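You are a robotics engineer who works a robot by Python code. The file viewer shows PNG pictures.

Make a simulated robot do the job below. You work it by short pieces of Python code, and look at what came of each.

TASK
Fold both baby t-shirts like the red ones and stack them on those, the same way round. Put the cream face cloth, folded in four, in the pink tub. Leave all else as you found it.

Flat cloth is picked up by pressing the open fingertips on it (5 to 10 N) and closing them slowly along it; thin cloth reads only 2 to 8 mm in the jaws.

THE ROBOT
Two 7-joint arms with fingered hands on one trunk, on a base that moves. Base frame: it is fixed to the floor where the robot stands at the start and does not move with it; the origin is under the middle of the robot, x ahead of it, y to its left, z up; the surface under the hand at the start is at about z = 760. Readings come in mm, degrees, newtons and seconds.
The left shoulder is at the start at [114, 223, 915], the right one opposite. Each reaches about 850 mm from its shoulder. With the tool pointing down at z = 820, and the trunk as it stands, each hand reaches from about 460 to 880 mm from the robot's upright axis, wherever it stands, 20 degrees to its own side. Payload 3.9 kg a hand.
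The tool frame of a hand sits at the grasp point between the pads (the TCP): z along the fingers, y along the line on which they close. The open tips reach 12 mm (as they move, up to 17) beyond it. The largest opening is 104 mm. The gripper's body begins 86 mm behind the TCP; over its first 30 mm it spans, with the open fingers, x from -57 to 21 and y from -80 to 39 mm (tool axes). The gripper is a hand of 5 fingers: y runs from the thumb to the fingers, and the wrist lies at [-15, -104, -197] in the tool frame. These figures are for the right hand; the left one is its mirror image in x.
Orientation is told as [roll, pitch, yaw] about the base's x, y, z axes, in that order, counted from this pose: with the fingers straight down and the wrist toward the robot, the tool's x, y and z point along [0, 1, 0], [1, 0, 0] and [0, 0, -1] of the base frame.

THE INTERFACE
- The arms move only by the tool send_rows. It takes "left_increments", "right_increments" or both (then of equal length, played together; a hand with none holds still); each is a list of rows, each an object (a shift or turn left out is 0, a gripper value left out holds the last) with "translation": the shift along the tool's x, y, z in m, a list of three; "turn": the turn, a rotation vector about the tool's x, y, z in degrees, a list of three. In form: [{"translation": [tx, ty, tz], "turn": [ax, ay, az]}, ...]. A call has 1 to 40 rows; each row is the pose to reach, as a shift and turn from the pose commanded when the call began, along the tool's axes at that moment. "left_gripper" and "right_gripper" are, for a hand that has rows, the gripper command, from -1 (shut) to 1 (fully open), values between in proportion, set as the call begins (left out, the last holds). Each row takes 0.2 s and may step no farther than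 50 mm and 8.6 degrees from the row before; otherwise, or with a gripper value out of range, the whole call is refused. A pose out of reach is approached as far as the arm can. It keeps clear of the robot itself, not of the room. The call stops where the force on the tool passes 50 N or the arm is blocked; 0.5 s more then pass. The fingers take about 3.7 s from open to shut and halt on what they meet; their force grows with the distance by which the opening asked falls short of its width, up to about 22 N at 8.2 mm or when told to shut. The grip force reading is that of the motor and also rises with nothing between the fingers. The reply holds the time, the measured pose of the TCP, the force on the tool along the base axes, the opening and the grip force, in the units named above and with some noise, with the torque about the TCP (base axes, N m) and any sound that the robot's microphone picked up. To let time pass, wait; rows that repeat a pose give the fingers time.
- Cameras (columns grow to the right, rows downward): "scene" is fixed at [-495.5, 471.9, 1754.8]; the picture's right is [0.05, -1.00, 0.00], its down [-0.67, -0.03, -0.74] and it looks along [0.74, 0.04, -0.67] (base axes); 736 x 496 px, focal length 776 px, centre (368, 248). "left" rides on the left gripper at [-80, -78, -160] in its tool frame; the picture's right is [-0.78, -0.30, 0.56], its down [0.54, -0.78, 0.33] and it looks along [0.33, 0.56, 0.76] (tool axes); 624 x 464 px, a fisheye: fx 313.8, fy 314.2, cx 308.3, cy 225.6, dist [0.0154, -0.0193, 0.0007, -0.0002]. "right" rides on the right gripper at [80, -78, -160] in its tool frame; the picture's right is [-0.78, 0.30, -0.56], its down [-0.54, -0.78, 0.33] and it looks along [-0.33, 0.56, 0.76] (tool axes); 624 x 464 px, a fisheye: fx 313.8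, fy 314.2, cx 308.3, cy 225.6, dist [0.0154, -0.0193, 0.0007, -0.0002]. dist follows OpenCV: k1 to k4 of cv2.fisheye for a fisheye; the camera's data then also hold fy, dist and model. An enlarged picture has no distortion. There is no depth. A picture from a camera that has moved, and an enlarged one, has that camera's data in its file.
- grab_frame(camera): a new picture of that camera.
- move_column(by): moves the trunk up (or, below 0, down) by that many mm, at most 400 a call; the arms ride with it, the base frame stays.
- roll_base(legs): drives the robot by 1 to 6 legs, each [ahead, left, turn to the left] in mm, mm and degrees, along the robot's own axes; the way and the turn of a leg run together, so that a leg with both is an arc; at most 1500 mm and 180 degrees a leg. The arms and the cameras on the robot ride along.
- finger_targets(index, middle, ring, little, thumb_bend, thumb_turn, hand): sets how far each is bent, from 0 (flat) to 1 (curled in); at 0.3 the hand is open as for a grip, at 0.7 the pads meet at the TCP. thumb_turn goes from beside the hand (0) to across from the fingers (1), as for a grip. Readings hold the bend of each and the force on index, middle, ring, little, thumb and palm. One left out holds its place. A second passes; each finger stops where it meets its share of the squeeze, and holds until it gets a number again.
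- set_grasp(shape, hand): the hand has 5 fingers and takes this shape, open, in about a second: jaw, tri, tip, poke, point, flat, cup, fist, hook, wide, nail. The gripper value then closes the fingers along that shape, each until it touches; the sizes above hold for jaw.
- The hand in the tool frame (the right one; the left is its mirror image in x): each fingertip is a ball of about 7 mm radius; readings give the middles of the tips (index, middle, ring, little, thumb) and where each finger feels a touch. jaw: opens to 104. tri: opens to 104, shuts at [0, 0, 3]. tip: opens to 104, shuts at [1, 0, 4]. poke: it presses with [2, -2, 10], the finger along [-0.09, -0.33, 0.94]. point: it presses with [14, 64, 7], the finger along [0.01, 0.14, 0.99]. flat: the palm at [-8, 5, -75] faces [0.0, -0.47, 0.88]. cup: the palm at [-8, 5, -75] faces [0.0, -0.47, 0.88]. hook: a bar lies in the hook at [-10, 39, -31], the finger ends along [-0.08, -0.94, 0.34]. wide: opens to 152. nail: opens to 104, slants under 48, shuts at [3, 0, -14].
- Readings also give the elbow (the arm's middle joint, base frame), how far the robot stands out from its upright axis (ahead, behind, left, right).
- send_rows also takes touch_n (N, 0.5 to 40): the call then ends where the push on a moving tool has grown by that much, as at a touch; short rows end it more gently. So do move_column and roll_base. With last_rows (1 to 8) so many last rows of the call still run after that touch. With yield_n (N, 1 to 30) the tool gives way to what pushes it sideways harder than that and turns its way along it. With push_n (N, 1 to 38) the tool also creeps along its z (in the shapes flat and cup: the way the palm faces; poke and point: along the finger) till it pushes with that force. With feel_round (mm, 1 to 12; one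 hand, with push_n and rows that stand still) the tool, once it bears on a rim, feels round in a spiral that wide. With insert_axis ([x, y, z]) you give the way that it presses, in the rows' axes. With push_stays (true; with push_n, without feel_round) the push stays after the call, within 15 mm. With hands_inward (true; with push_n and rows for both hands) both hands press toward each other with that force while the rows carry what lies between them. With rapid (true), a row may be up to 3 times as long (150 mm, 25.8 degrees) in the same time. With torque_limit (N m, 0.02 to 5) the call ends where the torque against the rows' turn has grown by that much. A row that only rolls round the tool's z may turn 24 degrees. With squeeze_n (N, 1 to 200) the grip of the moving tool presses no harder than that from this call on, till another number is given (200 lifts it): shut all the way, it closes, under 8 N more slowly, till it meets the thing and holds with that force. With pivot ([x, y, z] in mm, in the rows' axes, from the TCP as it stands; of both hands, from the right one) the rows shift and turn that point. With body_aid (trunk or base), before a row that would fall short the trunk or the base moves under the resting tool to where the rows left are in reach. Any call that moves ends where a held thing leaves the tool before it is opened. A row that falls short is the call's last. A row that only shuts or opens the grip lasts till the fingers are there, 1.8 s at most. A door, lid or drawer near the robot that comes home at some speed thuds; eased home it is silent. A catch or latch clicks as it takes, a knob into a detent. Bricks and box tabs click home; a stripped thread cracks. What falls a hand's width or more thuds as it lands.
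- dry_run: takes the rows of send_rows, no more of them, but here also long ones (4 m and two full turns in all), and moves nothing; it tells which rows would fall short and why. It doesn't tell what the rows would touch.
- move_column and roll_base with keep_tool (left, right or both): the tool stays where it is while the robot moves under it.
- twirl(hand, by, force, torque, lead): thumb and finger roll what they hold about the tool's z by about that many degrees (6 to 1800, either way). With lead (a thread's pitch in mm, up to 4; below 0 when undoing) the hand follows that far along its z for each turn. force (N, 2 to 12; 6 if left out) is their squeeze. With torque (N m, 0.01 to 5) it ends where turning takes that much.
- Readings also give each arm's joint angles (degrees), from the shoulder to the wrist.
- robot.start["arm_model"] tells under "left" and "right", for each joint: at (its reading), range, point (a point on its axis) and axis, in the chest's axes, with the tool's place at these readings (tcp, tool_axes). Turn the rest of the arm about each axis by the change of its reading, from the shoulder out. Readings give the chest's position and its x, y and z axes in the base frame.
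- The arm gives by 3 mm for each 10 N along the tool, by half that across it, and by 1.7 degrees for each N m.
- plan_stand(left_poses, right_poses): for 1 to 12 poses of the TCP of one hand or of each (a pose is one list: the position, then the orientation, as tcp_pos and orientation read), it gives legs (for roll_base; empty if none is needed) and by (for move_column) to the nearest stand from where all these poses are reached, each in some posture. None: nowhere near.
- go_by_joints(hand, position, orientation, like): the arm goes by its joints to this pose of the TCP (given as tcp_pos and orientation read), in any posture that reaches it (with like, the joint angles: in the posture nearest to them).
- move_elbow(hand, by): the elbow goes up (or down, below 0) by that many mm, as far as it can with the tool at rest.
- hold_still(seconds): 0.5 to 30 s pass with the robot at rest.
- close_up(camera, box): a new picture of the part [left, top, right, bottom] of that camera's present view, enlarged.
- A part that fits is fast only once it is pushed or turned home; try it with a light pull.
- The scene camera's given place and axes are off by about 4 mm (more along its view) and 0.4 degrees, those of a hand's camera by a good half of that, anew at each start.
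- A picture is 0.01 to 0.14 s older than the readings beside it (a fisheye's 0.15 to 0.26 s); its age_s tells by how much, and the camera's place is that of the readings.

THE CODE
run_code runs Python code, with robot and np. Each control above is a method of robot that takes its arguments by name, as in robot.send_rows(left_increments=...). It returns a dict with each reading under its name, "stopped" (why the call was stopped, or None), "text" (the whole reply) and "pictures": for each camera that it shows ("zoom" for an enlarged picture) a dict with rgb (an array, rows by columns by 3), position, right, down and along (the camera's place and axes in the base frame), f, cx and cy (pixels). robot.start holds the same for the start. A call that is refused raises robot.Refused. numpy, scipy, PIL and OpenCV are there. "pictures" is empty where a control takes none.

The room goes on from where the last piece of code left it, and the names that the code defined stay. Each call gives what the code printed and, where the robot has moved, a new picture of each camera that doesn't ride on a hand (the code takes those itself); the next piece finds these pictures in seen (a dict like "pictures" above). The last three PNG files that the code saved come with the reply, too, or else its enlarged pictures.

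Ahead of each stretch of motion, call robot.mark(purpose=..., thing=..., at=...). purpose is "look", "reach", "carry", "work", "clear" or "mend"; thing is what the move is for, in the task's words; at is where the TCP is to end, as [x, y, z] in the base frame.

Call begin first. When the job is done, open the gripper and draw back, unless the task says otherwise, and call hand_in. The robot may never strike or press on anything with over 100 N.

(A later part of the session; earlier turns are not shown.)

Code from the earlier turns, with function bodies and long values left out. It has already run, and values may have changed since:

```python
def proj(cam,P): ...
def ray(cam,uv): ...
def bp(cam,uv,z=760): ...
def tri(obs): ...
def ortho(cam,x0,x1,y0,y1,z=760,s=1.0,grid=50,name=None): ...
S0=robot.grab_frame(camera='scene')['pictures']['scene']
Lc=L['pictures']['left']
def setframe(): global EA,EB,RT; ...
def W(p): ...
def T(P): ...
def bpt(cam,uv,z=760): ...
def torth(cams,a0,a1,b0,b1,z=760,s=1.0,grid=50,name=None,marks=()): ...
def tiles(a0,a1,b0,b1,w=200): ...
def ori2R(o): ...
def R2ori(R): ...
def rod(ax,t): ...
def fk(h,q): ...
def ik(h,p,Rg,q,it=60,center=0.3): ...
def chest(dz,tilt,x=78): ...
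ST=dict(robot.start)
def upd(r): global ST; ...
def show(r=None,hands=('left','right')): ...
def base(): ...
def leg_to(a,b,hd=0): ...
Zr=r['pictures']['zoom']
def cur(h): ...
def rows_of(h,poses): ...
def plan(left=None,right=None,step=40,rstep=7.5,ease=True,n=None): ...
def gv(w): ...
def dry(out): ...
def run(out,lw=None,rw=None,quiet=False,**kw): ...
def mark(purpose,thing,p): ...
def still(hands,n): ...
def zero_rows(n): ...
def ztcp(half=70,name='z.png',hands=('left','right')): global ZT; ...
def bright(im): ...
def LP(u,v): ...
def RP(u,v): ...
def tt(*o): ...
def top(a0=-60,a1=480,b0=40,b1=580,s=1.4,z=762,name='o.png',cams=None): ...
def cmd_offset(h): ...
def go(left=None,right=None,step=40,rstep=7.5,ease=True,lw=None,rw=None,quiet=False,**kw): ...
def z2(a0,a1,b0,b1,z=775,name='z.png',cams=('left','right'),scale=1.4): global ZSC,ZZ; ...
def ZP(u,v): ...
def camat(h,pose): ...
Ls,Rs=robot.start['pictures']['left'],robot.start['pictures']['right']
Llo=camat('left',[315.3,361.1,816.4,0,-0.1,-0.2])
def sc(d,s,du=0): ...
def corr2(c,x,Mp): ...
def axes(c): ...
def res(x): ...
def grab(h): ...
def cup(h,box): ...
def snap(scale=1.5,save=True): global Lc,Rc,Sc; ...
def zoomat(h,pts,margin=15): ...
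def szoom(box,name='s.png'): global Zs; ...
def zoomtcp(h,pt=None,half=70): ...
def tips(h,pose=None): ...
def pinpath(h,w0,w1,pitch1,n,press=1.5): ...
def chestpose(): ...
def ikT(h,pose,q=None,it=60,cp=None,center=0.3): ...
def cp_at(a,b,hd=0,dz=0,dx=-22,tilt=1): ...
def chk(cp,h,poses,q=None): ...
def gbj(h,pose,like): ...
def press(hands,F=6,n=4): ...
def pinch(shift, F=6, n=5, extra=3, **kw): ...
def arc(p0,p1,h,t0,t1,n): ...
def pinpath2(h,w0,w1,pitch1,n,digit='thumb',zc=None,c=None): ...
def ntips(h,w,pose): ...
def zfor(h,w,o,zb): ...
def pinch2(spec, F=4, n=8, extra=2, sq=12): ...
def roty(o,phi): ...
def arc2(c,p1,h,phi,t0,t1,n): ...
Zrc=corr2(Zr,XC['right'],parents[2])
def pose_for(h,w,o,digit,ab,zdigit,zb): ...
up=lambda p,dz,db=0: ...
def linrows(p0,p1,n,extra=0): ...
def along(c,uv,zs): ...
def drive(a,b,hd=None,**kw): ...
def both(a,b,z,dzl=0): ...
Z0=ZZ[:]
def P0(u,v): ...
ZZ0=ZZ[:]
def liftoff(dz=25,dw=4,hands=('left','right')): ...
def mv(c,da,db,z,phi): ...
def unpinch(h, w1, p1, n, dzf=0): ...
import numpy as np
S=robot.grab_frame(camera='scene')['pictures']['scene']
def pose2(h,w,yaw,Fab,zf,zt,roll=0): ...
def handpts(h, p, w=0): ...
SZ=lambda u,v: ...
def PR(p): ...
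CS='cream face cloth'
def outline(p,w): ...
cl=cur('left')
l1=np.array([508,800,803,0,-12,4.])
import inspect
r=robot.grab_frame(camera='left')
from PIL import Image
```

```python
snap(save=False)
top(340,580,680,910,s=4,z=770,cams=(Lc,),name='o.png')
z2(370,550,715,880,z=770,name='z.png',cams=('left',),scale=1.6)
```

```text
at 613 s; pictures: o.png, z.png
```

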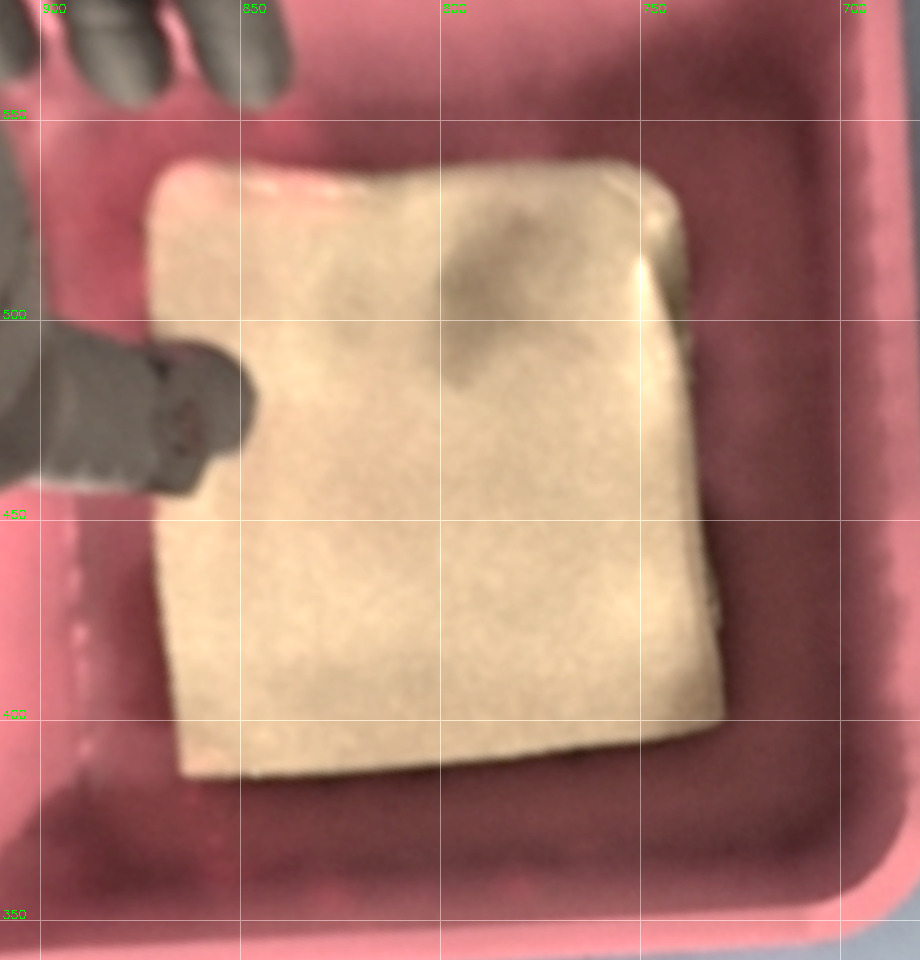

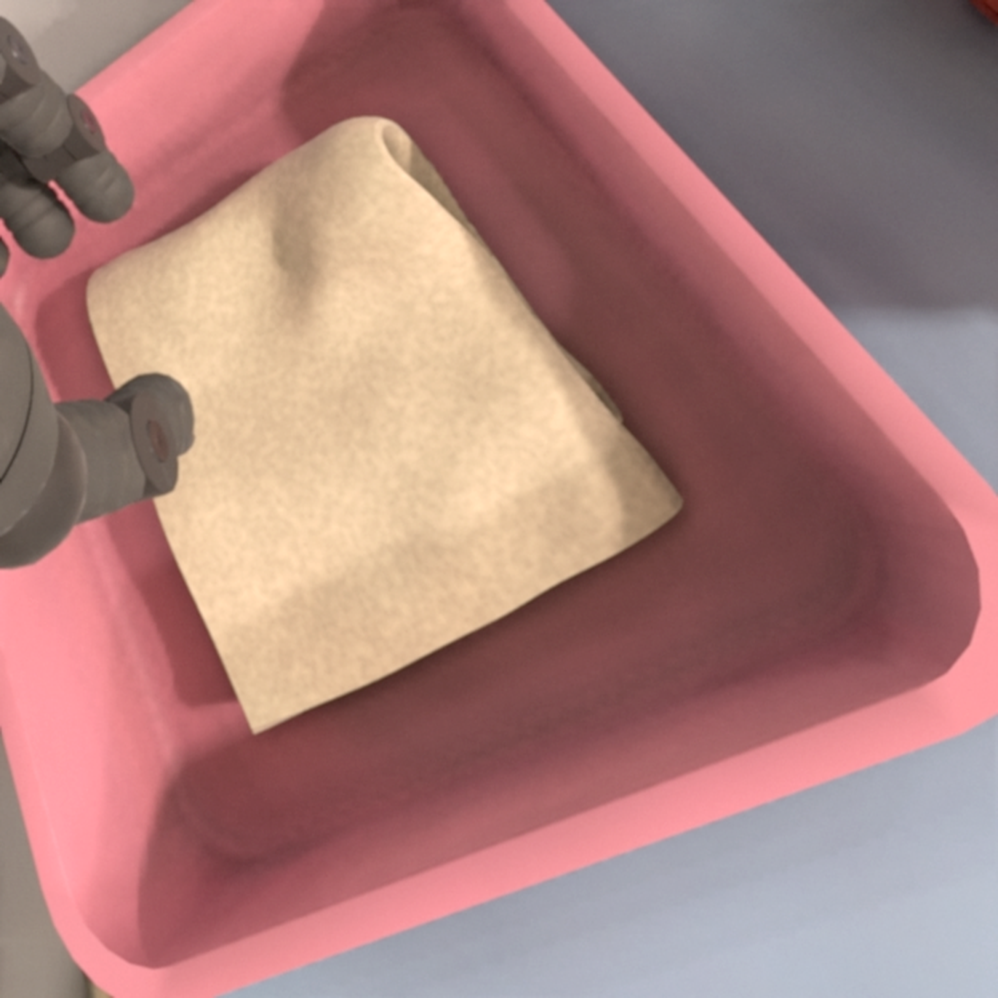

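```python
import time
import cv2
ims=[]
for i in range(6):
    q=zoomat('left',[[a,b,770] for a in (370,550) for b in (715,880)],5)
    ims.append(torth(q,360,560,700,890,s=4,z=772).astype(float))
m=np.mean(ims,0); g=cv2.GaussianBlur(m.mean(2),(0,0),4)
lo,hi=np.percentile(g[150:600,150:550],[1,99.5]); print(lo,hi)
Image.fromarray(np.clip((g-lo+8)/(hi-lo+10)*255,0,255).astype('uint8')).save('c.png')
```

```text
72.39295571746501 159.82969966109442
at 613 s; pictures: c.png
```

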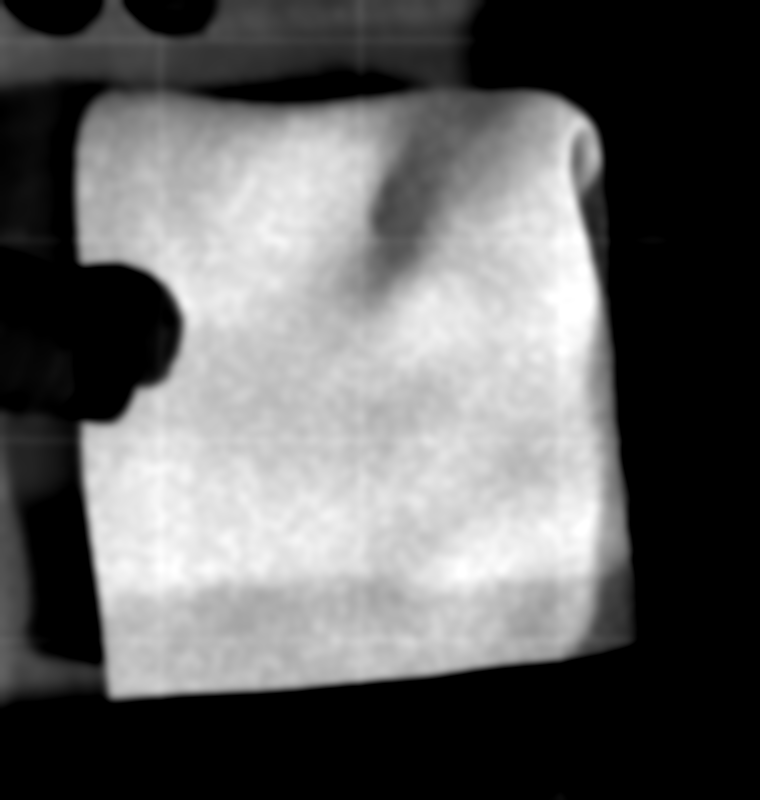

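```python
import os,glob
ks=[k for k in list(globals()) if not k.startswith('_')]
out=[]
for k in ks[-140:]:
    v=globals()[k]
    if callable(v) or inspect.ismodule(v): continue
    if isinstance(v,dict): s='dict '+str(list(v)[:6])
    else:
        try:
            a=np.array(v,float); s=str(np.round(a,1).tolist()) if a.size<=18 else 'arr'+str(a.shape)
        except Exception: s=str(type(v))
    out.append(k+': '+s[:130])
print('\n'.join(out))
print(sorted(glob.glob('*.png')))
print([k for k in ks if isinstance(globals()[k],dict) and 'rgb' in globals()[k]])
```

```text
hs: <class 'list'>
parents: arr(9, 3, 3)
o: [0.0, -30.0, -98.0]
sol: dict ['x', 'cost', 'fun', 'jac', 'grad', 'optimality']
XC: dict ['scene', 'left', 'right']
PAR: dict ['left', 'right', 'scene']
Sc: dict ['position', 'right', 'down', 'along', 'f', 'cx']
qr: [74.9, 27.0, -90.9, 91.7, -140.4, 69.5, -105.6]
qf: [74.9, 27.0, -90.9, 91.7, 39.6, -69.5, 74.4]
nm: <class 'set'>
seed: [74.9, 27.0, -90.9, 91.7, 39.6, -69.5, 74.4]
out: <class 'list'>
yaw: 25.0
B0: [-421.2, 266.7, 0.0]
d: [962.9, 282.3, -984.8]
t: 1527.7
QS: [55.0, 25.0, -75.0, 85.0, 70.0, -48.0, -20.0]
zl: 774.0
zr: 773.9
AL: <class 'tuple'>
AR: <class 'tuple'>
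oL: [-3.0, -38.0, -25.0]
oR: [1.0, -38.0, 24.0]
HL: <class 'tuple'>
HR: <class 'tuple'>
Zrc: dict ['position', 'right', 'down', 'along', 'f', 'cx']
RED: dict ['collarL', 'collarR', 'shoulderR', 'foldR', 'foldL', 'lowR']
ims: arr(6, 800, 760, 3)
hd: 4.0
dx: 5.0
gL: [281.4, 359.1, 781.8, 0.0, -18.0, -82.0]
gR: [281.4, 232.9, 781.8, 0.0, -18.0, 82.0]
eL: [241.0, 370.7, 786.6, -8.0, -28.0, -19.0]
eR: [247.0, 293.0, 786.6, 8.0, -28.0, 23.0]
D: [173.0, 231.0, 37.0, 0.0, 0.0, 0.0]
g: arr(800, 760)
H: <class 'tuple'>
u: 235.5
Z0: <class 'list'>
Z0s: 1.4
tg: [234.0, 384.0, 808.0, -12.0, 10.0, -50.0]
cl: [491.9, 798.9, 807.5, 0.2, 4.4, 4.1]
ZZ0: <class 'list'>
p1: [213.3, 368.5, 794.8, 0.0, -30.0, -98.0]
p2: [200.3, 330.5, 792.8, 0.0, -30.0, -98.0]
s0: [146.0, 330.0, 778.0, 0.0, 0.0, 85.0]
s1: [26.0, 336.0, 777.0, 0.0, 0.0, 85.0]
l: [330.0, 280.0]
pl: [306.5, 147.2, 783.6, 0.0, -8.0, -90.0]
pr: [192.6, 126.0, 780.5, 0.0, -8.0, 8.0]
pl2: [108.0, 470.0, 773.0, 0.0, 0.0, -12.0]
pr2: [124.0, 202.0, 773.0, 0.0, 0.0, 5.0]
el: [124.0, 292.0, 791.0, 0.0, 2.0, -90.0]
er: [338.0, 288.0, 787.0, 0.0, -8.0, 90.0]
ol: [-3.0, -38.0, -25.0]
orr: [1.0, -38.0, 24.0]
PL: arr(7, 6)
PR_: arr(4, 6)
im: arr(496, 736, 3)
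PS: <class 'str'>
Lw: arr(4, 6)
Rw: arr(4, 6)
Wp: [467.4, 754.2, 770.0]
S: dict ['position', 'right', 'down', 'along', 'f', 'cx']
l1: [508.0, 800.0, 803.0, 0.0, -12.0, 4.0]
r1: [380.0, 88.0, 782.0, 0.0, 2.0, 0.0]
l2: [300.0, 385.0, 840.0, 0.0, -4.0, -88.0]
r2: [106.0, 285.0, 860.0, 0.0, 2.0, 88.0]
r0: [112.6, 325.5, 793.7, 0.0, 12.0, 88.0]
ws: [40.2, 34.5, 28.8, 23.0, 17.2, 11.5, 5.8, 0.0]
zt: [765.0, 765.0, 765.0, 766.8, 768.9, 771.1, 773.1, 775.0]
poses: arr(10, 6)
e2: [366.0, 404.0, 800.0, -26.6, 32.4, -25.9]
EL: [338.0, 399.0, 800.0]
ER: [344.0, 290.0, 800.0]
L2: arr(4, 6)
R2: arr(4, 6)
CL0: [265.0, 377.3, 781.0, -7.8, -26.2, -16.2]
CR0: [274.3, 303.4, 782.7, 7.8, -26.0, 26.5]
tr: [[531.0, 1001.0], [526.0, 980.0], [495.0, 931.0], [456.0, 885.0], [428.0, 862.0], [414.0, 850.0]]
UL: arr(7, 6)
UR: arr(7, 6)
CS: <class 'str'>
roll: 22.0
w1: [423.6, 156.1, 790.0, 0.2, -13.8, -3.0]
w2: [442.2, 162.6, 794.6, 0.0, -1.5, -8.0]
pp: arr(7, 6)
rel: [[304.0, 55.0, 785.0, 0.0, -8.0, -94.0]]
Dw: arr(5, 6)
D1: [[442.0, 788.0, 972.0, 0.0, -14.0, 3.0], [422.0, 792.0, 922.0, 0.0, 5.0, 4.0]]
D2: [[414.0, 794.0, 895.0, 0.0, 18.0, 4.0], [416.0, 796.0, 876.0, 0.0, 26.0, 4.0], [430.0, 797.0, 865.0, 0.0, 27.0, 4.0]]
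D3: arr(5, 6)
i: 5.0
lo: 72.4
hi: 159.8
['box.png', 'box2.png', 'c.png', 'cream.png', 'h0.png', 'hands.png', 'l.png', 'o.png', 'o2.png', 'ol.png', 'purple.png', 'r.png', 'red.png', 's.png', 'tub.png', 'y1.png', 'y2.png', 'yellow.png', 'z.png', 'z1.png', 'z2.png', 'z3.png']
['S0', 'Lc', 'Rc', 'q', 'Zr', 'Zb', 'Zb2', 'Zs', 'Zy', 'Zy2', 'Lhi', 'Rhi', 'c', 'Llo', 'Rlo', 'Ls', 'Rs', 'Sc', 'Zrc', 'S']
at 613 s; pictures: none, as the robot has not moved
```

View /tmp/l_now.png

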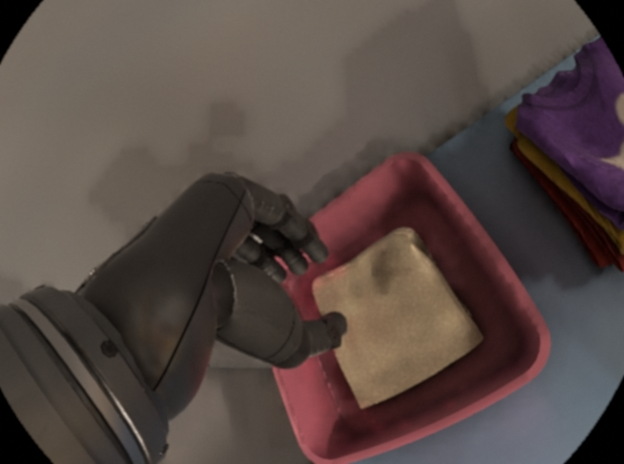

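```python
Image.open('cream.png').save('k1.png')
im=torth(S0,0,600,0,950,s=1.2,z=762); Image.fromarray(bright(im)).save('k2.png')
print(os.getcwd())
```

```text
/workdir/runs/start0
at 613 s; pictures: k1.png, k2.png
```

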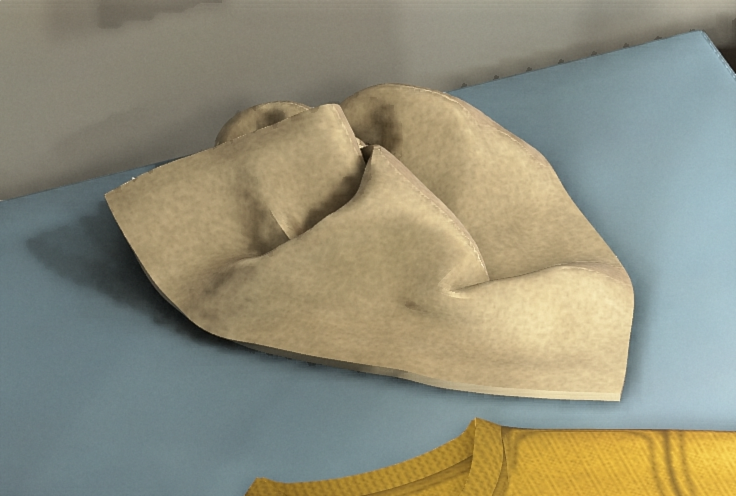

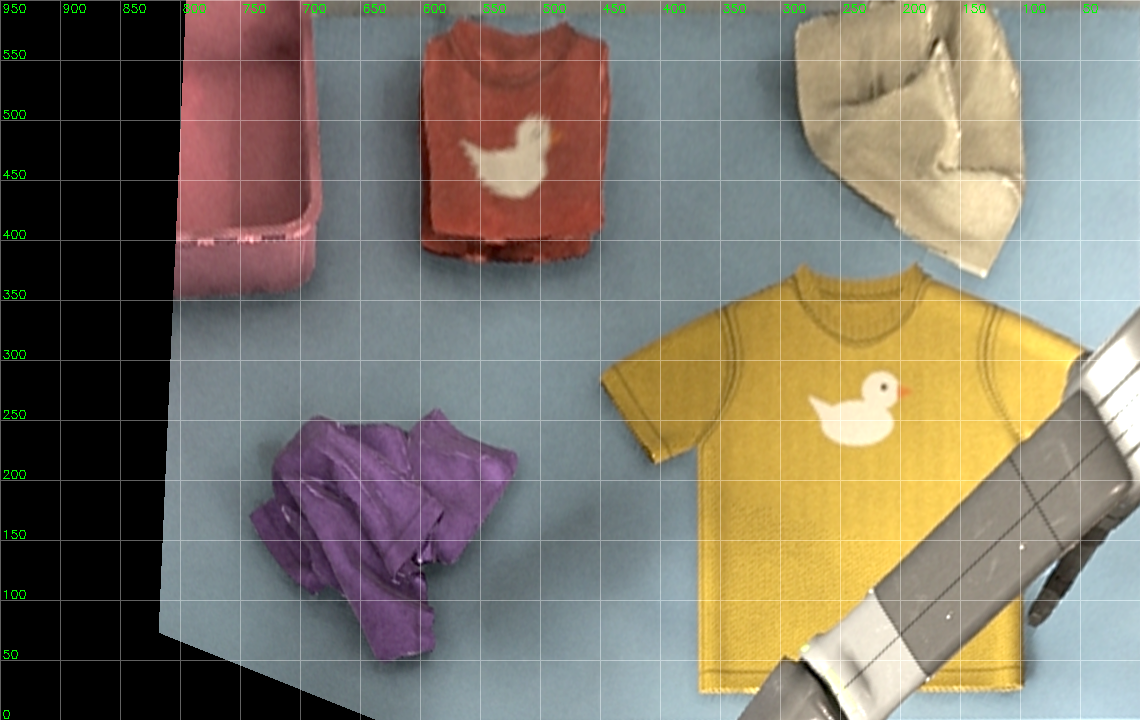

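```python
ZA=zoomat('left',[[a,b,770] for a in (370,550) for b in (715,880)],5); LA=grab('left')
q=zoomat('left',[[a,b,z] for a in (335,400) for b in (700,900) for z in (765,830)],5)
i1=bright(torth(q,330,420,690,910,s=4,z=830,grid=10)); i2=bright(torth(q,330,420,690,910,s=4,z=765,grid=10))
Image.fromarray(np.concatenate([i1,i2],0)).save('o.png')
pj=pose_for('left',2,[0,22,3],'fingers',(397,810),'fingers',770)
print(np.round(pj,1)); print(np.round(ntips('left',2,pj),1)); print(outline(pj,2))
wps=[[425,802,850,0,16,2],[pj[0]+3,pj[1],pj[2]+18,0,22,3]]
P=plan(wps,None,25,6)
for p in P['left']:
    o=outline(p,10)[6:10]
    print(np.round(p).tolist(), 'thumb side a at rim height', np.round(np.interp(832,o[:,2],o[:,0]),1) if o[0,2]<832 else None)
print(dry(P))
print(dry(plan([pj,[pj[0]+50]+list(pj[1:])],None)))
```

```text
[391.2 807.2 783.7   0.   22.    3. ]
[[397.4 801.5 777. ]
 [396.6 818.5 777. ]
 [398.  835.1 780.1]
 [402.7 850.9 791.1]
 [382.2 806.7 784.1]]
[[406. 808. 778.]
 [429. 809. 795.]
 [449. 810. 814.]
 [446. 867. 814.]
 [465. 811. 846.]
 [476. 812. 889.]
 [376. 806. 790.]
 [367. 806. 820.]
 [356. 805. 852.]
 [351. 805. 897.]
 [383. 727. 961.]]
[459.0, 798.0, 897.0, 0.0, 3.0, 0.0] thumb side a at rim height None
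[448.0, 799.0, 882.0, 0.0, 8.0, 1.0] thumb side a at rim height None
[434.0, 801.0, 864.0, 0.0, 13.0, 2.0] thumb side a at rim height None
[421.0, 803.0, 845.0, 0.0, 17.0, 2.0] thumb side a at rim height None
[409.0, 805.0, 825.0, 0.0, 20.0, 3.0] thumb side a at rim height None
[399.0, 806.0, 810.0, 0.0, 21.0, 3.0] thumb side a at rim height 376.0
[394.0, 807.0, 802.0, 0.0, 22.0, 3.0] thumb side a at rim height 369.9
every row is in reach
left fingertips at the last pose, as now bent (base frame): [[382.0, 1146.0, 789.0], [374.0, 1162.0, 789.0], [369.0, 1177.0, 792.0], [367.0, 1193.0, 803.0], [339.0, 1131.0, 808.0]]
every row is in reach
left fingertips at the last pose, as now bent (base frame): [[425.0, 1166.0, 771.0], [417.0, 1181.0, 771.0], [412.0, 1196.0, 774.0], [410.0, 1212.0, 785.0], [382.0, 1150.0, 790.0]]
at 613 s; pictures: scene, o.png
```

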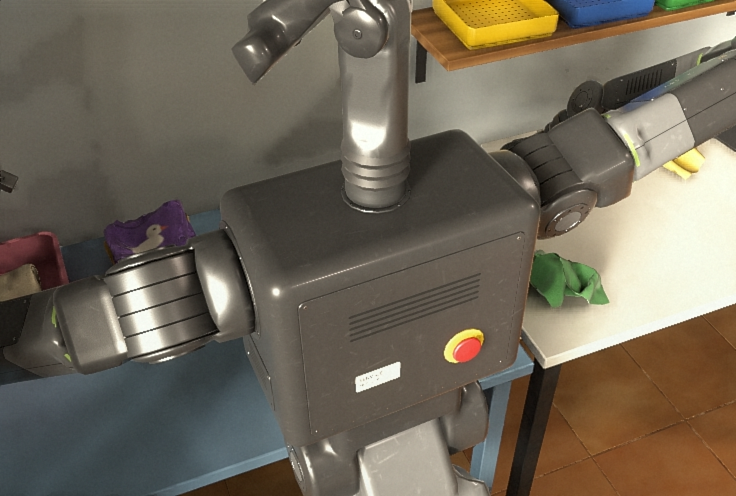

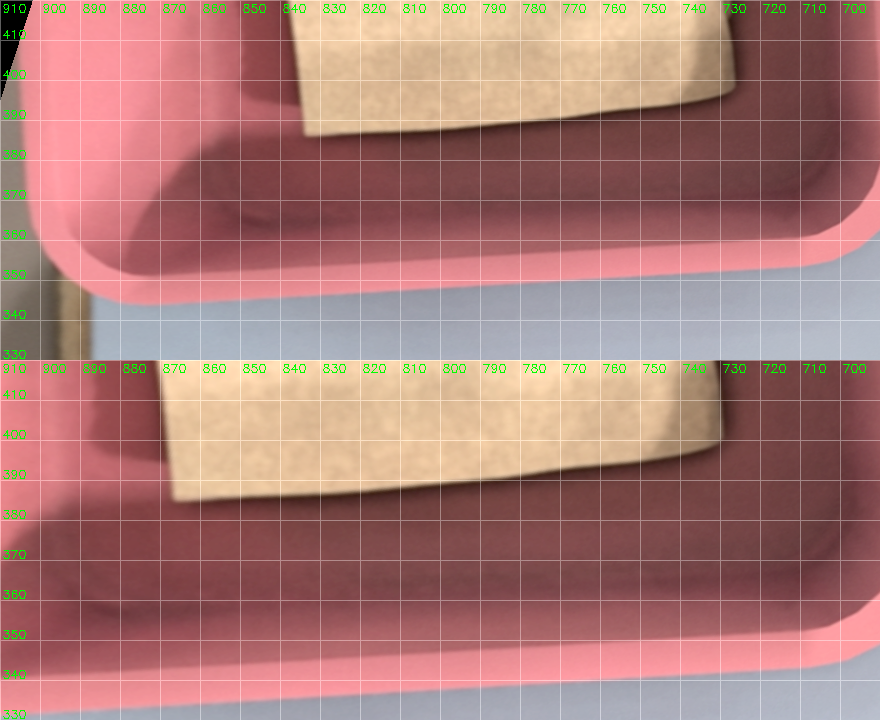

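```python
pj=pose_for('left',3,[0,24,4],'fingers',(397,810),'fingers',770)
mark('reach',CS,pj)
r=go(left=[[425,802,850,0,17,2],[pj[0]+1,pj[1],pj[2]+14,0,24,4]],step=25,rstep=6,lw=3)
ZB=zoomat('left',[[a,b,770] for a in (370,550) for b in (715,880)],5); LB=grab('left')
Image.fromarray(bright(ZB['rgb'])).save('z.png')
top(340,580,680,910,s=3.5,z=772,cams=(LB,),name='o.png')
print(r['text'][:1500])
```

```text
t 615.0 stopped None
left tab [392.3 807.3 798. ] ori [-0.1 24.   3.8] F [0.0, -0.3, 0.9] w 3.6 gf 0.1 ff [0.1, 0.0, 0.0, 0.0, 0.0, 0.0] q [48, 48, -44, 58, 61, -71, 1]
time: 615.0
left_tcp_pos: [358.6, 1141.3, 798.0]
left_orientation: [-0.1, 24.0, 28.4]
left_ft_force: [0.0, -0.3, 0.9]
left_wrist_torque: [0.03, 0.03, 0.01]
left_grip_width: 3.6
left_gripper_force: 0.1
left_shape: jaw
left_bend: [0.7, 0.7, 0.69, 0.69, 0.68, 1.0]
left_finger forces: [0.1, 0.0, 0.0, 0.0, 0.0, 0.0]
left_fingertips: [[-6.2, 6.7, 3.0], [11.6, 7.5, 3.3], [27.0, 8.9, 0.6], [43.2, 11.0, -11.9], [0.4, -6.7, 2.7]]
left_joint angles: [48.2, 48.0, -44.4, 58.1, 61.3, -71.4, 1.3]
left_elbow: [79.0, 995.0, 1060.0]
right_tcp_pos: [562.7, 281.9, 920.9]
right_orientation: [-0.1, 0.2, 74.7]
right_ft_force: [-0.2, 0.1, 0.0]
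right_wrist_torque: [-0.01, -0.03, -0.02]
right_grip_width: 35.3
right_gripper_force: 0.1
right_shape: jaw
right_bend: [0.56, 0.56, 0.56, 0.57, 0.57, 1.0]
right_finger forces: [0.1, 0.0, 0.1, 0.0, 0.0, 0.0]
right_fingertips: [[5.0, 24.9, 4.5], [-11.6, 24.8, 3.6], [-27.5, 25.2, 0.2], [-42.7, 27.8, -12.5], [0.0, -26.2, 2.6]]
right_joint angles: [16.1, 110.5, -49.7, 119.6, 137.3, -25.3, -66.8]
right_elbow: [366.0, 26.0, 1306.0]
left joints allow a turn about the tool's z of: [40.0, -90.0]
trunk travel left (down, up): [-321.0, 71.0]
robot x, y, heading: [118.2, 498.2, 27.4]
stands out: [580.0, 360.0, 530.0, 600.0]
chest position: [96.2, 488.8, 1206.2]
chest axes: [[0.8877, 0.46, -0.0198], [-0.4601, 0.8879, 0.0002], [0.0176, 0.009, 0.9998]]
at 615 s; pictures: scene, z.png, o.png
```

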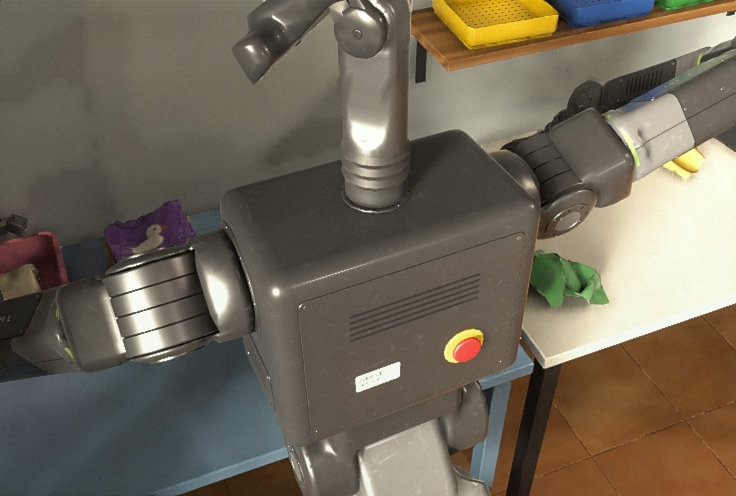

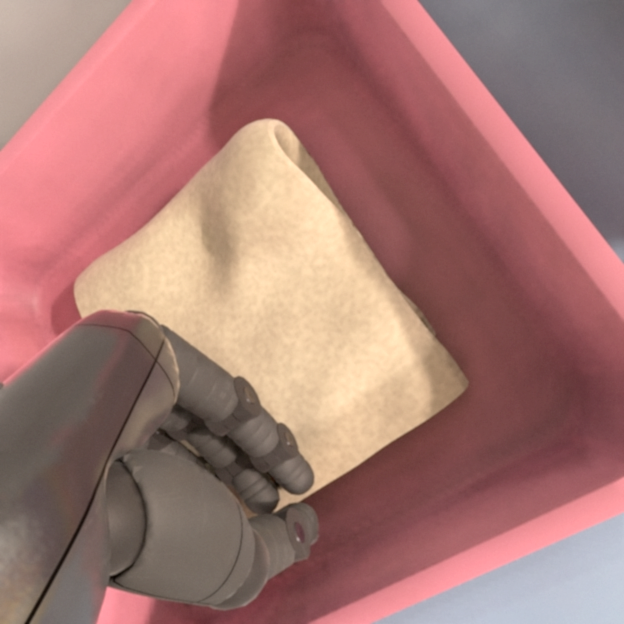

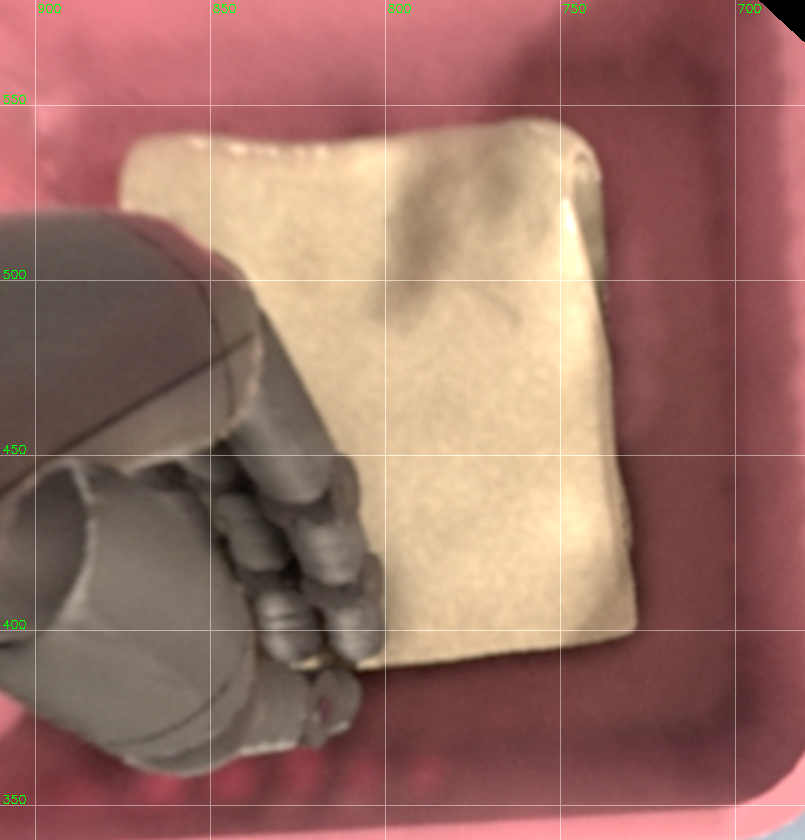

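```python
def hmap(c1,c2,a0,a1,b0,b1,zs,s=2,win=7):
    sc=[]
    for z in zs:
        I=[torth(c,a0,a1,b0,b1,z=z,s=s,grid=0).astype(np.float32).mean(2) for c in (c1,c2)]
        I=[cv2.GaussianBlur(i,(0,0),0.5*s)-cv2.GaussianBlur(i,(0,0),2.5*s) for i in I]
        G=lambda x: cv2.GaussianBlur(x,(0,0),win*s/1.5)
        sc.append(G(I[0]*I[1])/np.sqrt(G(I[0]**2)*G(I[1]**2)+1e-6))
    sc=np.array(sc); return np.array(zs)[sc.argmax(0)],sc.max(0)
zs=np.arange(756,812,1.0)
Hm,Cm=hmap(ZA,ZB,380,550,720,880,zs)
print('      '+' '.join('%6d'%b for b in range(865,730,-12)))
for a in range(535,390,-10):
    print('%4d  '%a+' '.join(('%4d%2d'%(Hm[int((550-a)*2),int((880-b)*2)],min(9,10*Cm[int((550-a)*2),int((880-b)*2)])) if Cm[int((550-a)*2),int((880-b)*2)]>0.45 else '     .') for b in range(865,730,-12)))
```

```text
865    853    841    829    817    805    793    781    769    757    745    733
 535       .  788 6  789 5  789 6  789 8  790 8  790 8  793 6  795 5  799 4  802 5      .
 525   790 7  790 8  792 8  792 8  791 9  792 9  792 9  794 8  798 8  803 8  806 9  805 9
 515   792 8  793 8  795 6  795 7  793 7  793 8  793 8  795 8  800 7  804 8  806 9  806 9
 505       .      .      .      .  795 7  791 6  789 8  794 7  803 7  807 6  808 8  807 9
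 495       .      .      .      .  792 5  788 7  787 8  794 7  804 7  806 7  810 7  803 7
 485       .      .      .      .      .  787 7  789 8  794 8  800 7  804 7  810 9  808 9
 475       .      .      .      .      .  785 5  790 7  793 7  797 7  797 6  805 9  806 9
 465       .      .      .      .      .      .  787 7  788 7  790 7  793 7  794 9  799 9
 455       .      .      .      .      .      .  785 7  787 7  790 7  792 7  795 8  802 9
 445       .      .      .      .      .      .      .  787 7  791 7  792 8  793 9  799 9
 435       .      .      .      .      .      .      .  787 7  789 7  793 8  797 9  799 9
 425       .      .      .      .      .      .      .  782 7  787 7  792 7  800 9  801 9
 415       .      .      .      .      .      .  756 5  778 8  783 8  788 8  804 9  799 9
 405       .      .      .      .      .      .  756 6  767 9  757 9  756 9  784 9  795 9
 395       .      .      .      .      .  756 7  756 9  756 9  756 9  756 9  757 9  768 9
at 615 s; pictures: none, as the robot has not moved
```

```python
c=cur('left'); F0=np.array(ST['left_ft_force'])
p=c.copy(); p[0]+=1.0; p[2]-=12.5
r=run({'left':linrows(c,p,4)},touch_n=3)
r=press(['left'],F=2.5,n=4); show(hands=('left',))
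print(np.round(ntips('left',0,cur('left')),1))
def look(name='z.png'):
    global ZB,LB
    ZB=zoomat('left',[[a,b,770] for a in (375,565) for b in (715,880)],5); LB=grab('left')
    i1=bright(ZB['rgb']); i2=bright(torth(LB,350,580,690,890,s=3,z=772,grid=25))
    H=max(i1.shape[0],i2.shape[0])
    Image.fromarray(np.concatenate([np.pad(i,((0,H-i.shape[0]),(0,0),(0,0))) for i in (i1,i2)],1)).save(name)
look()
```

```text
t 616.9 stopped stopped in row 4 (left hand): the force on the tool changed by as much as was asked; the commanded pose now lies on the row's line, as far along as the tool got
left tab [393.6 807.5 786.9] ori [-0.1 23.9  3.9] F [-0.5, -0.4, 3.4] w 3.2 gf 0.0 ff [0.1, 0.1, 0.0, 0.0, 0.0, 0.1] q [48, 47, -44, 56, 61, -70, 0]
t 617.8 stopped None
left tab [393.5 807.5 787.3] ori [-0.1 23.9  3.9] F [-0.8, -0.6, 3.4] w 2.9 gf 0.1 ff [0.0, 0.0, 0.0, 0.0, 0.0, 0.1] q [48, 47, -44, 56, 61, -70, 0]
[[398.6 801.8 780.8]
 [397.5 818.8 780.8]
 [398.7 835.4 783.7]
 [403.6 851.3 794.6]
 [385.4 806.9 787.6]]
at 618 s; pictures: scene, z.png
```

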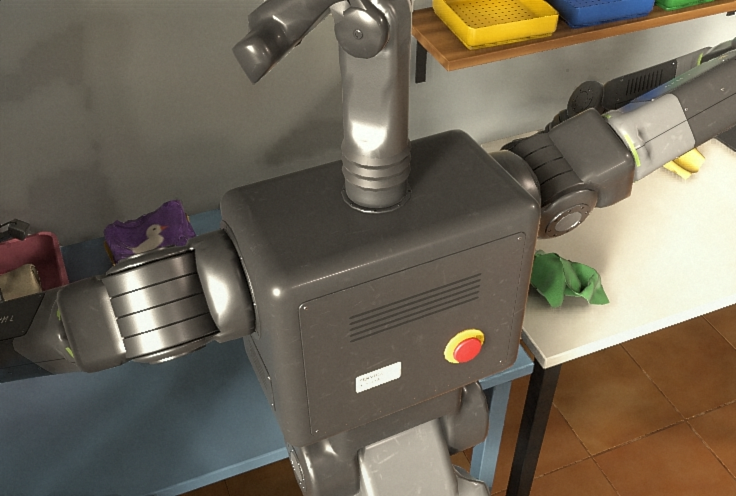

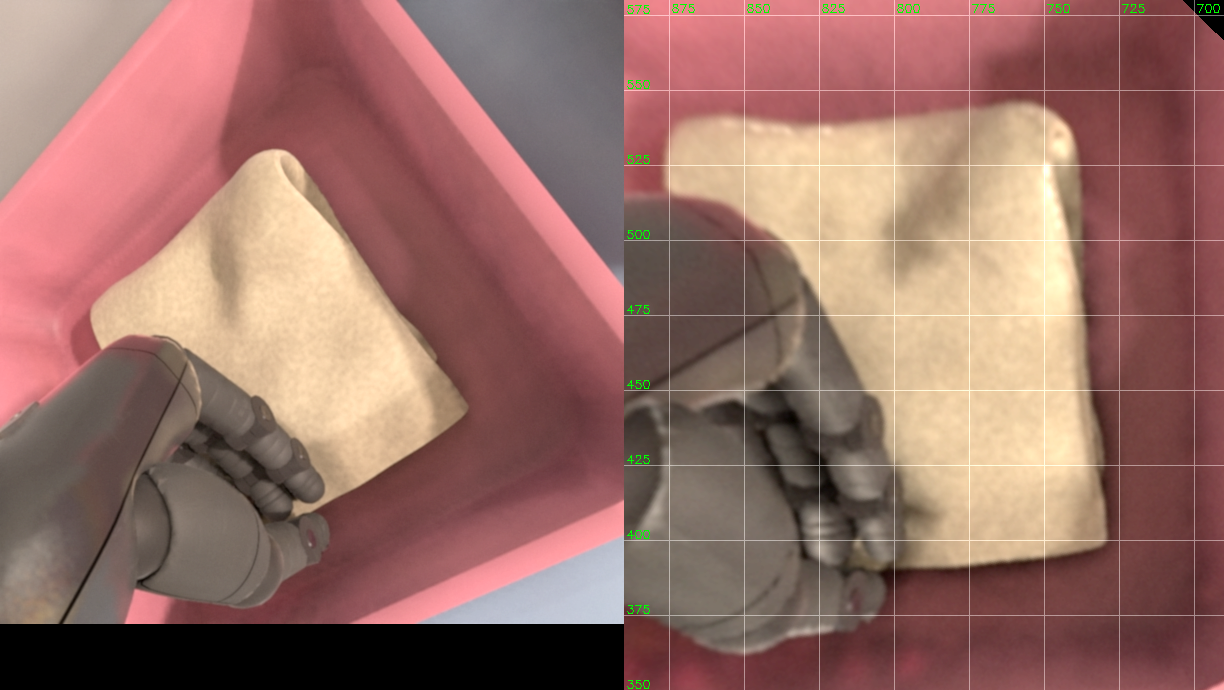

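```python
c=cur('left'); p=c.copy(); p[0]+=20; p[1]+=1; p[2]-=0.3
mark('work',CS,p)
r=run({'left':linrows(c,p,6)})
look()
```

```text
t 619.5 stopped None
left tab [413.7 808.  787. ] ori [ 0.  23.9  3.9] F [-1.1, -0.1, 3.8] w 3.2 gf 0.0 ff [0.0, 0.0, 0.1, 0.1, 0.0, 0.0] q [52, 43, -45, 48, 60, -70, -3]
at 620 s; pictures: scene, z.png
```

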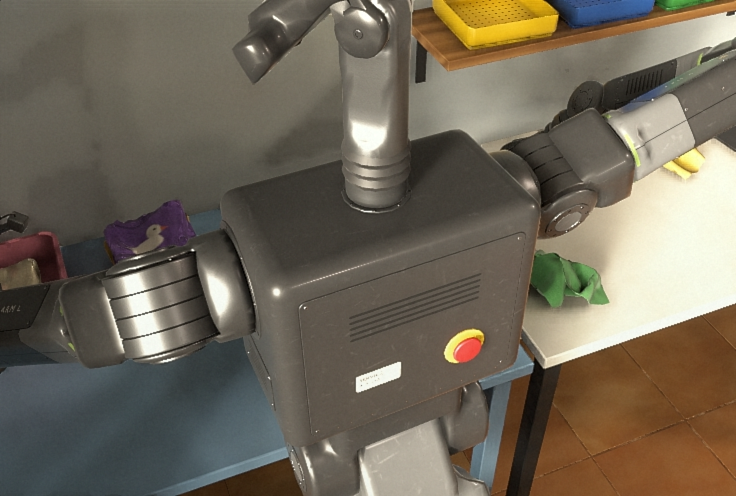

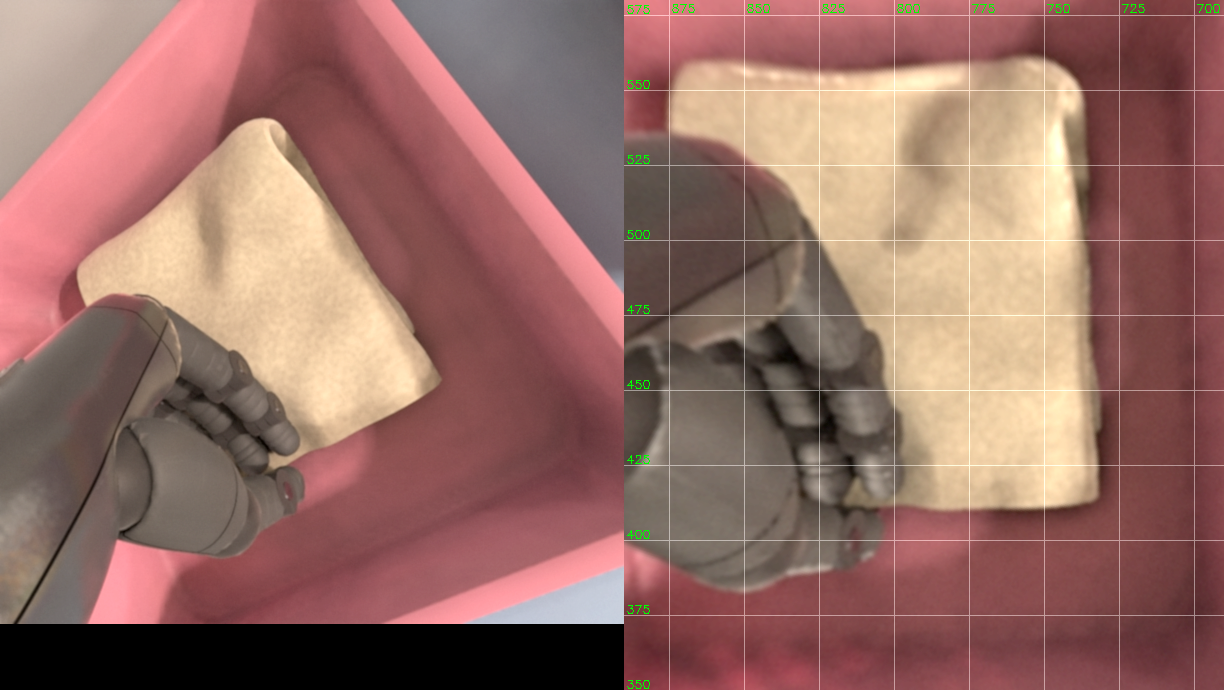

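```python
c=cur('left'); p=c.copy(); p[0]+=24; p[1]+=1; p[5]+=2
mark('work',CS,p)
r=run({'left':linrows(c,p,7)})
look()
```

```text
t 621.7 stopped None
left tab [437.7 808.8 787.3] ori [ 0.1 23.9  5.5] F [-1.0, -1.1, 3.3] w 2.9 gf 0.1 ff [0.1, 0.0, 0.0, 0.0, 0.0, 0.0] q [57, 37, -46, 36, 58, -68, -7]
at 622 s; pictures: scene, z.png
```

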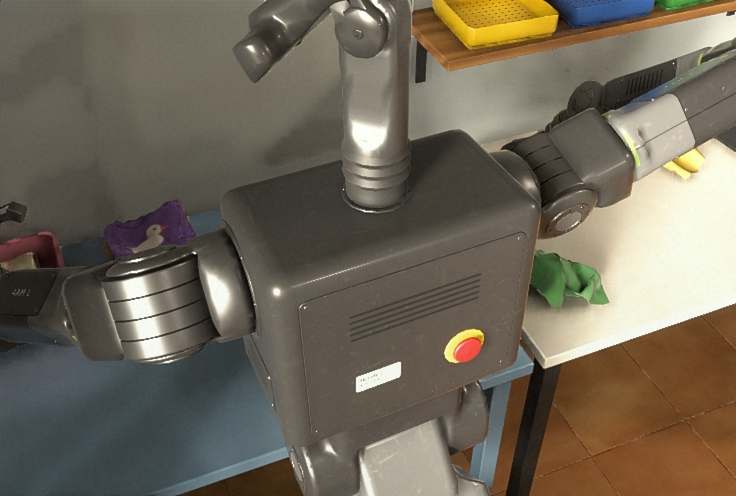

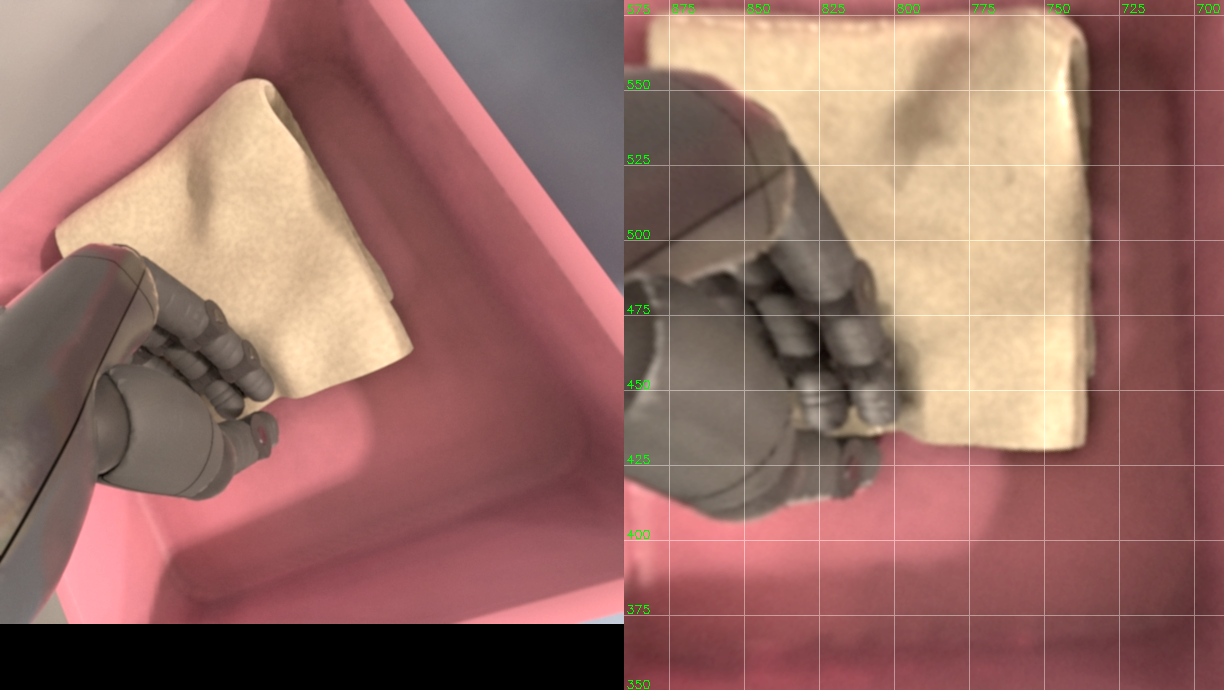

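```python
c=cur('left'); p=c.copy(); p[0]+=18; p[1]-=2; p[5]=6; p[4]=22; p[2]-=0.2
P={'left':linrows(c,p,6)}; t=dry(P); print(t[:300])
if t.startswith('every row'):
    mark('work',CS,p)
    r=run(P)
    def look(name='z.png'):
        global ZB,LB
        ZB=zoomat('left',[[a,b,z] for a in (400,575) for b in (715,880) for z in (770,790)],5); LB=grab('left')
        i1=bright(ZB['rgb']); i2=bright(torth(LB,380,610,690,890,s=3,z=775,grid=25))
        H=max(i1.shape[0],i2.shape[0])
        Image.fromarray(np.concatenate([np.pad(i,((0,H-i.shape[0]),(0,0),(0,0))) for i in (i1,i2)],1)).save(name)
    look()
```

```text
every row is in reach
left fingertips at the last pose, as now bent (base frame): [[425.0, 1166.0, 779.0], [417.0, 1180.0, 779.0], [410.0, 1195.0, 782.0], [407.0, 1212.0, 793.0], [408.0, 1163.0, 787.0]]
t 623.3 stopped None
left tab [455.5 807.3 786.9] ori [-0.  22.3  6. ] F [-1.4, -0.5, 3.4] w 2.2 gf 0.1 ff [0.1, 0.1, 0.1, 0.1, 0.0, 0.0] q [60, 34, -45, 29, 58, -65, -9]
at 623 s; pictures: scene, z.png
```

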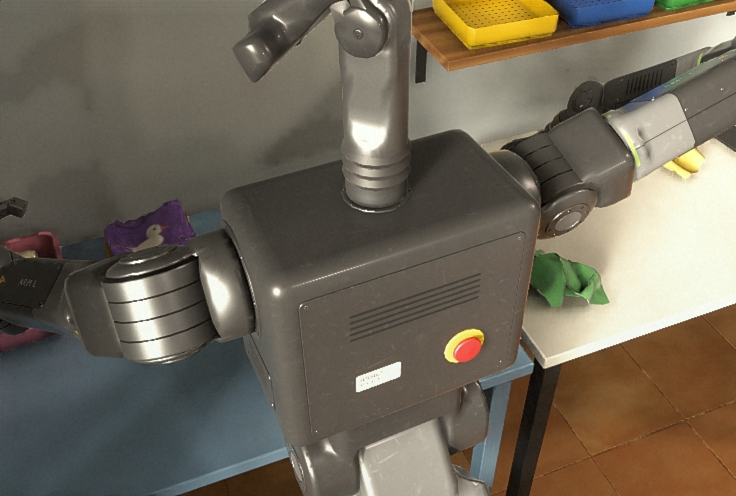

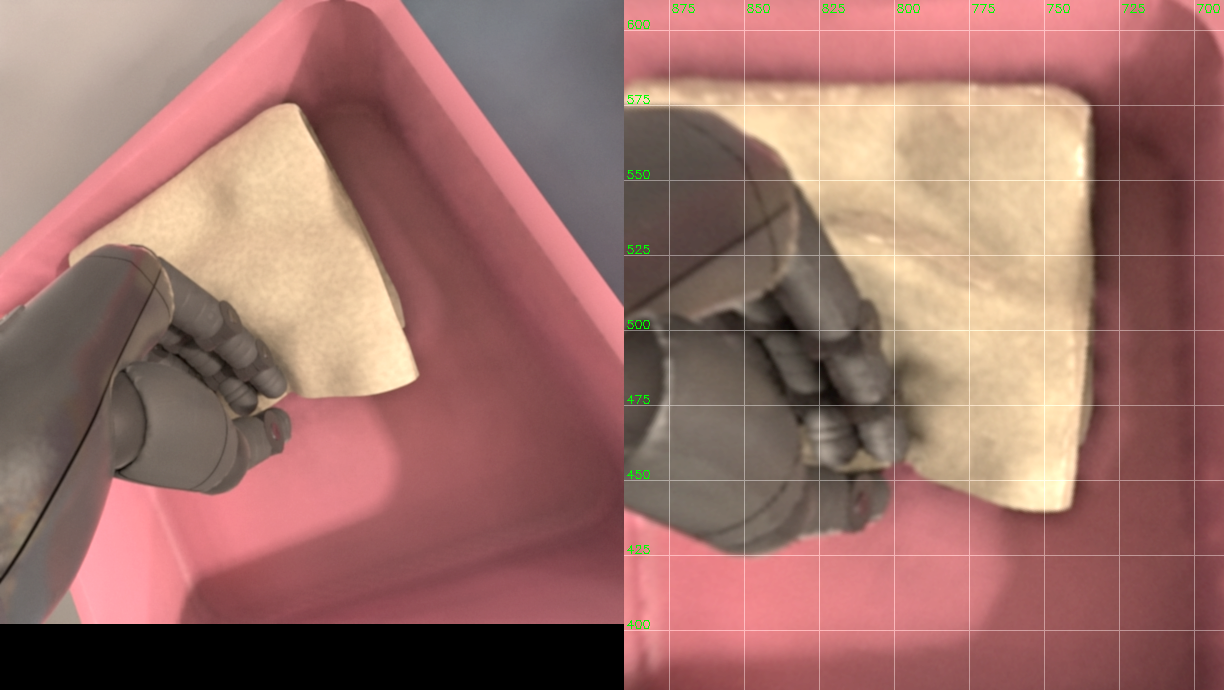

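```python
for f in sorted(glob.glob('*.png'),key=os.path.getmtime): print(f,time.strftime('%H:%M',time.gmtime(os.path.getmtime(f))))
th=[]
cands={'Ls':Ls,'Rs':Rs,'S':S,'Zrc':Zrc,'Zr':Zr,'Llo':Llo}
for nm_,L_ in (('ZZ0',ZZ0),('Z0',Z0)):
    for i,x in enumerate(L_):
        if isinstance(x,dict): cands[nm_+str(i)]=x
for k,v in cands.items():
    im=Image.fromarray(bright(v['rgb'])).resize((300,230)); a=np.array(im); cv2.putText(a,k,(5,20),0,0.7,(0,255,0),2); th.append(a)
for f in ('o2.png','z1.png','z2.png','z3.png','l.png','r.png','hands.png','tub.png'):
    a=np.array(Image.open(f).convert('RGB').resize((300,230))); cv2.putText(a,f,(5,20),0,0.7,(0,255,0),2); th.append(a)
while len(th)%5: th.append(th[0]*0)
Image.fromarray(np.concatenate([np.concatenate(th[i:i+5],1) for i in range(0,len(th),5)],0)).save('k1.png')
```

```text
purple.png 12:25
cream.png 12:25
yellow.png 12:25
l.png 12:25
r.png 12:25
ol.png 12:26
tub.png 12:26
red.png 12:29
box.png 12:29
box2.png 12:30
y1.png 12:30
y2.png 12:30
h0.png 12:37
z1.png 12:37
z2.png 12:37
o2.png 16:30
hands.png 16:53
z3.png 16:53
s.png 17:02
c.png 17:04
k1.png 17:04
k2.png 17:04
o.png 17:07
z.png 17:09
at 623 s; pictures: k1.png
```

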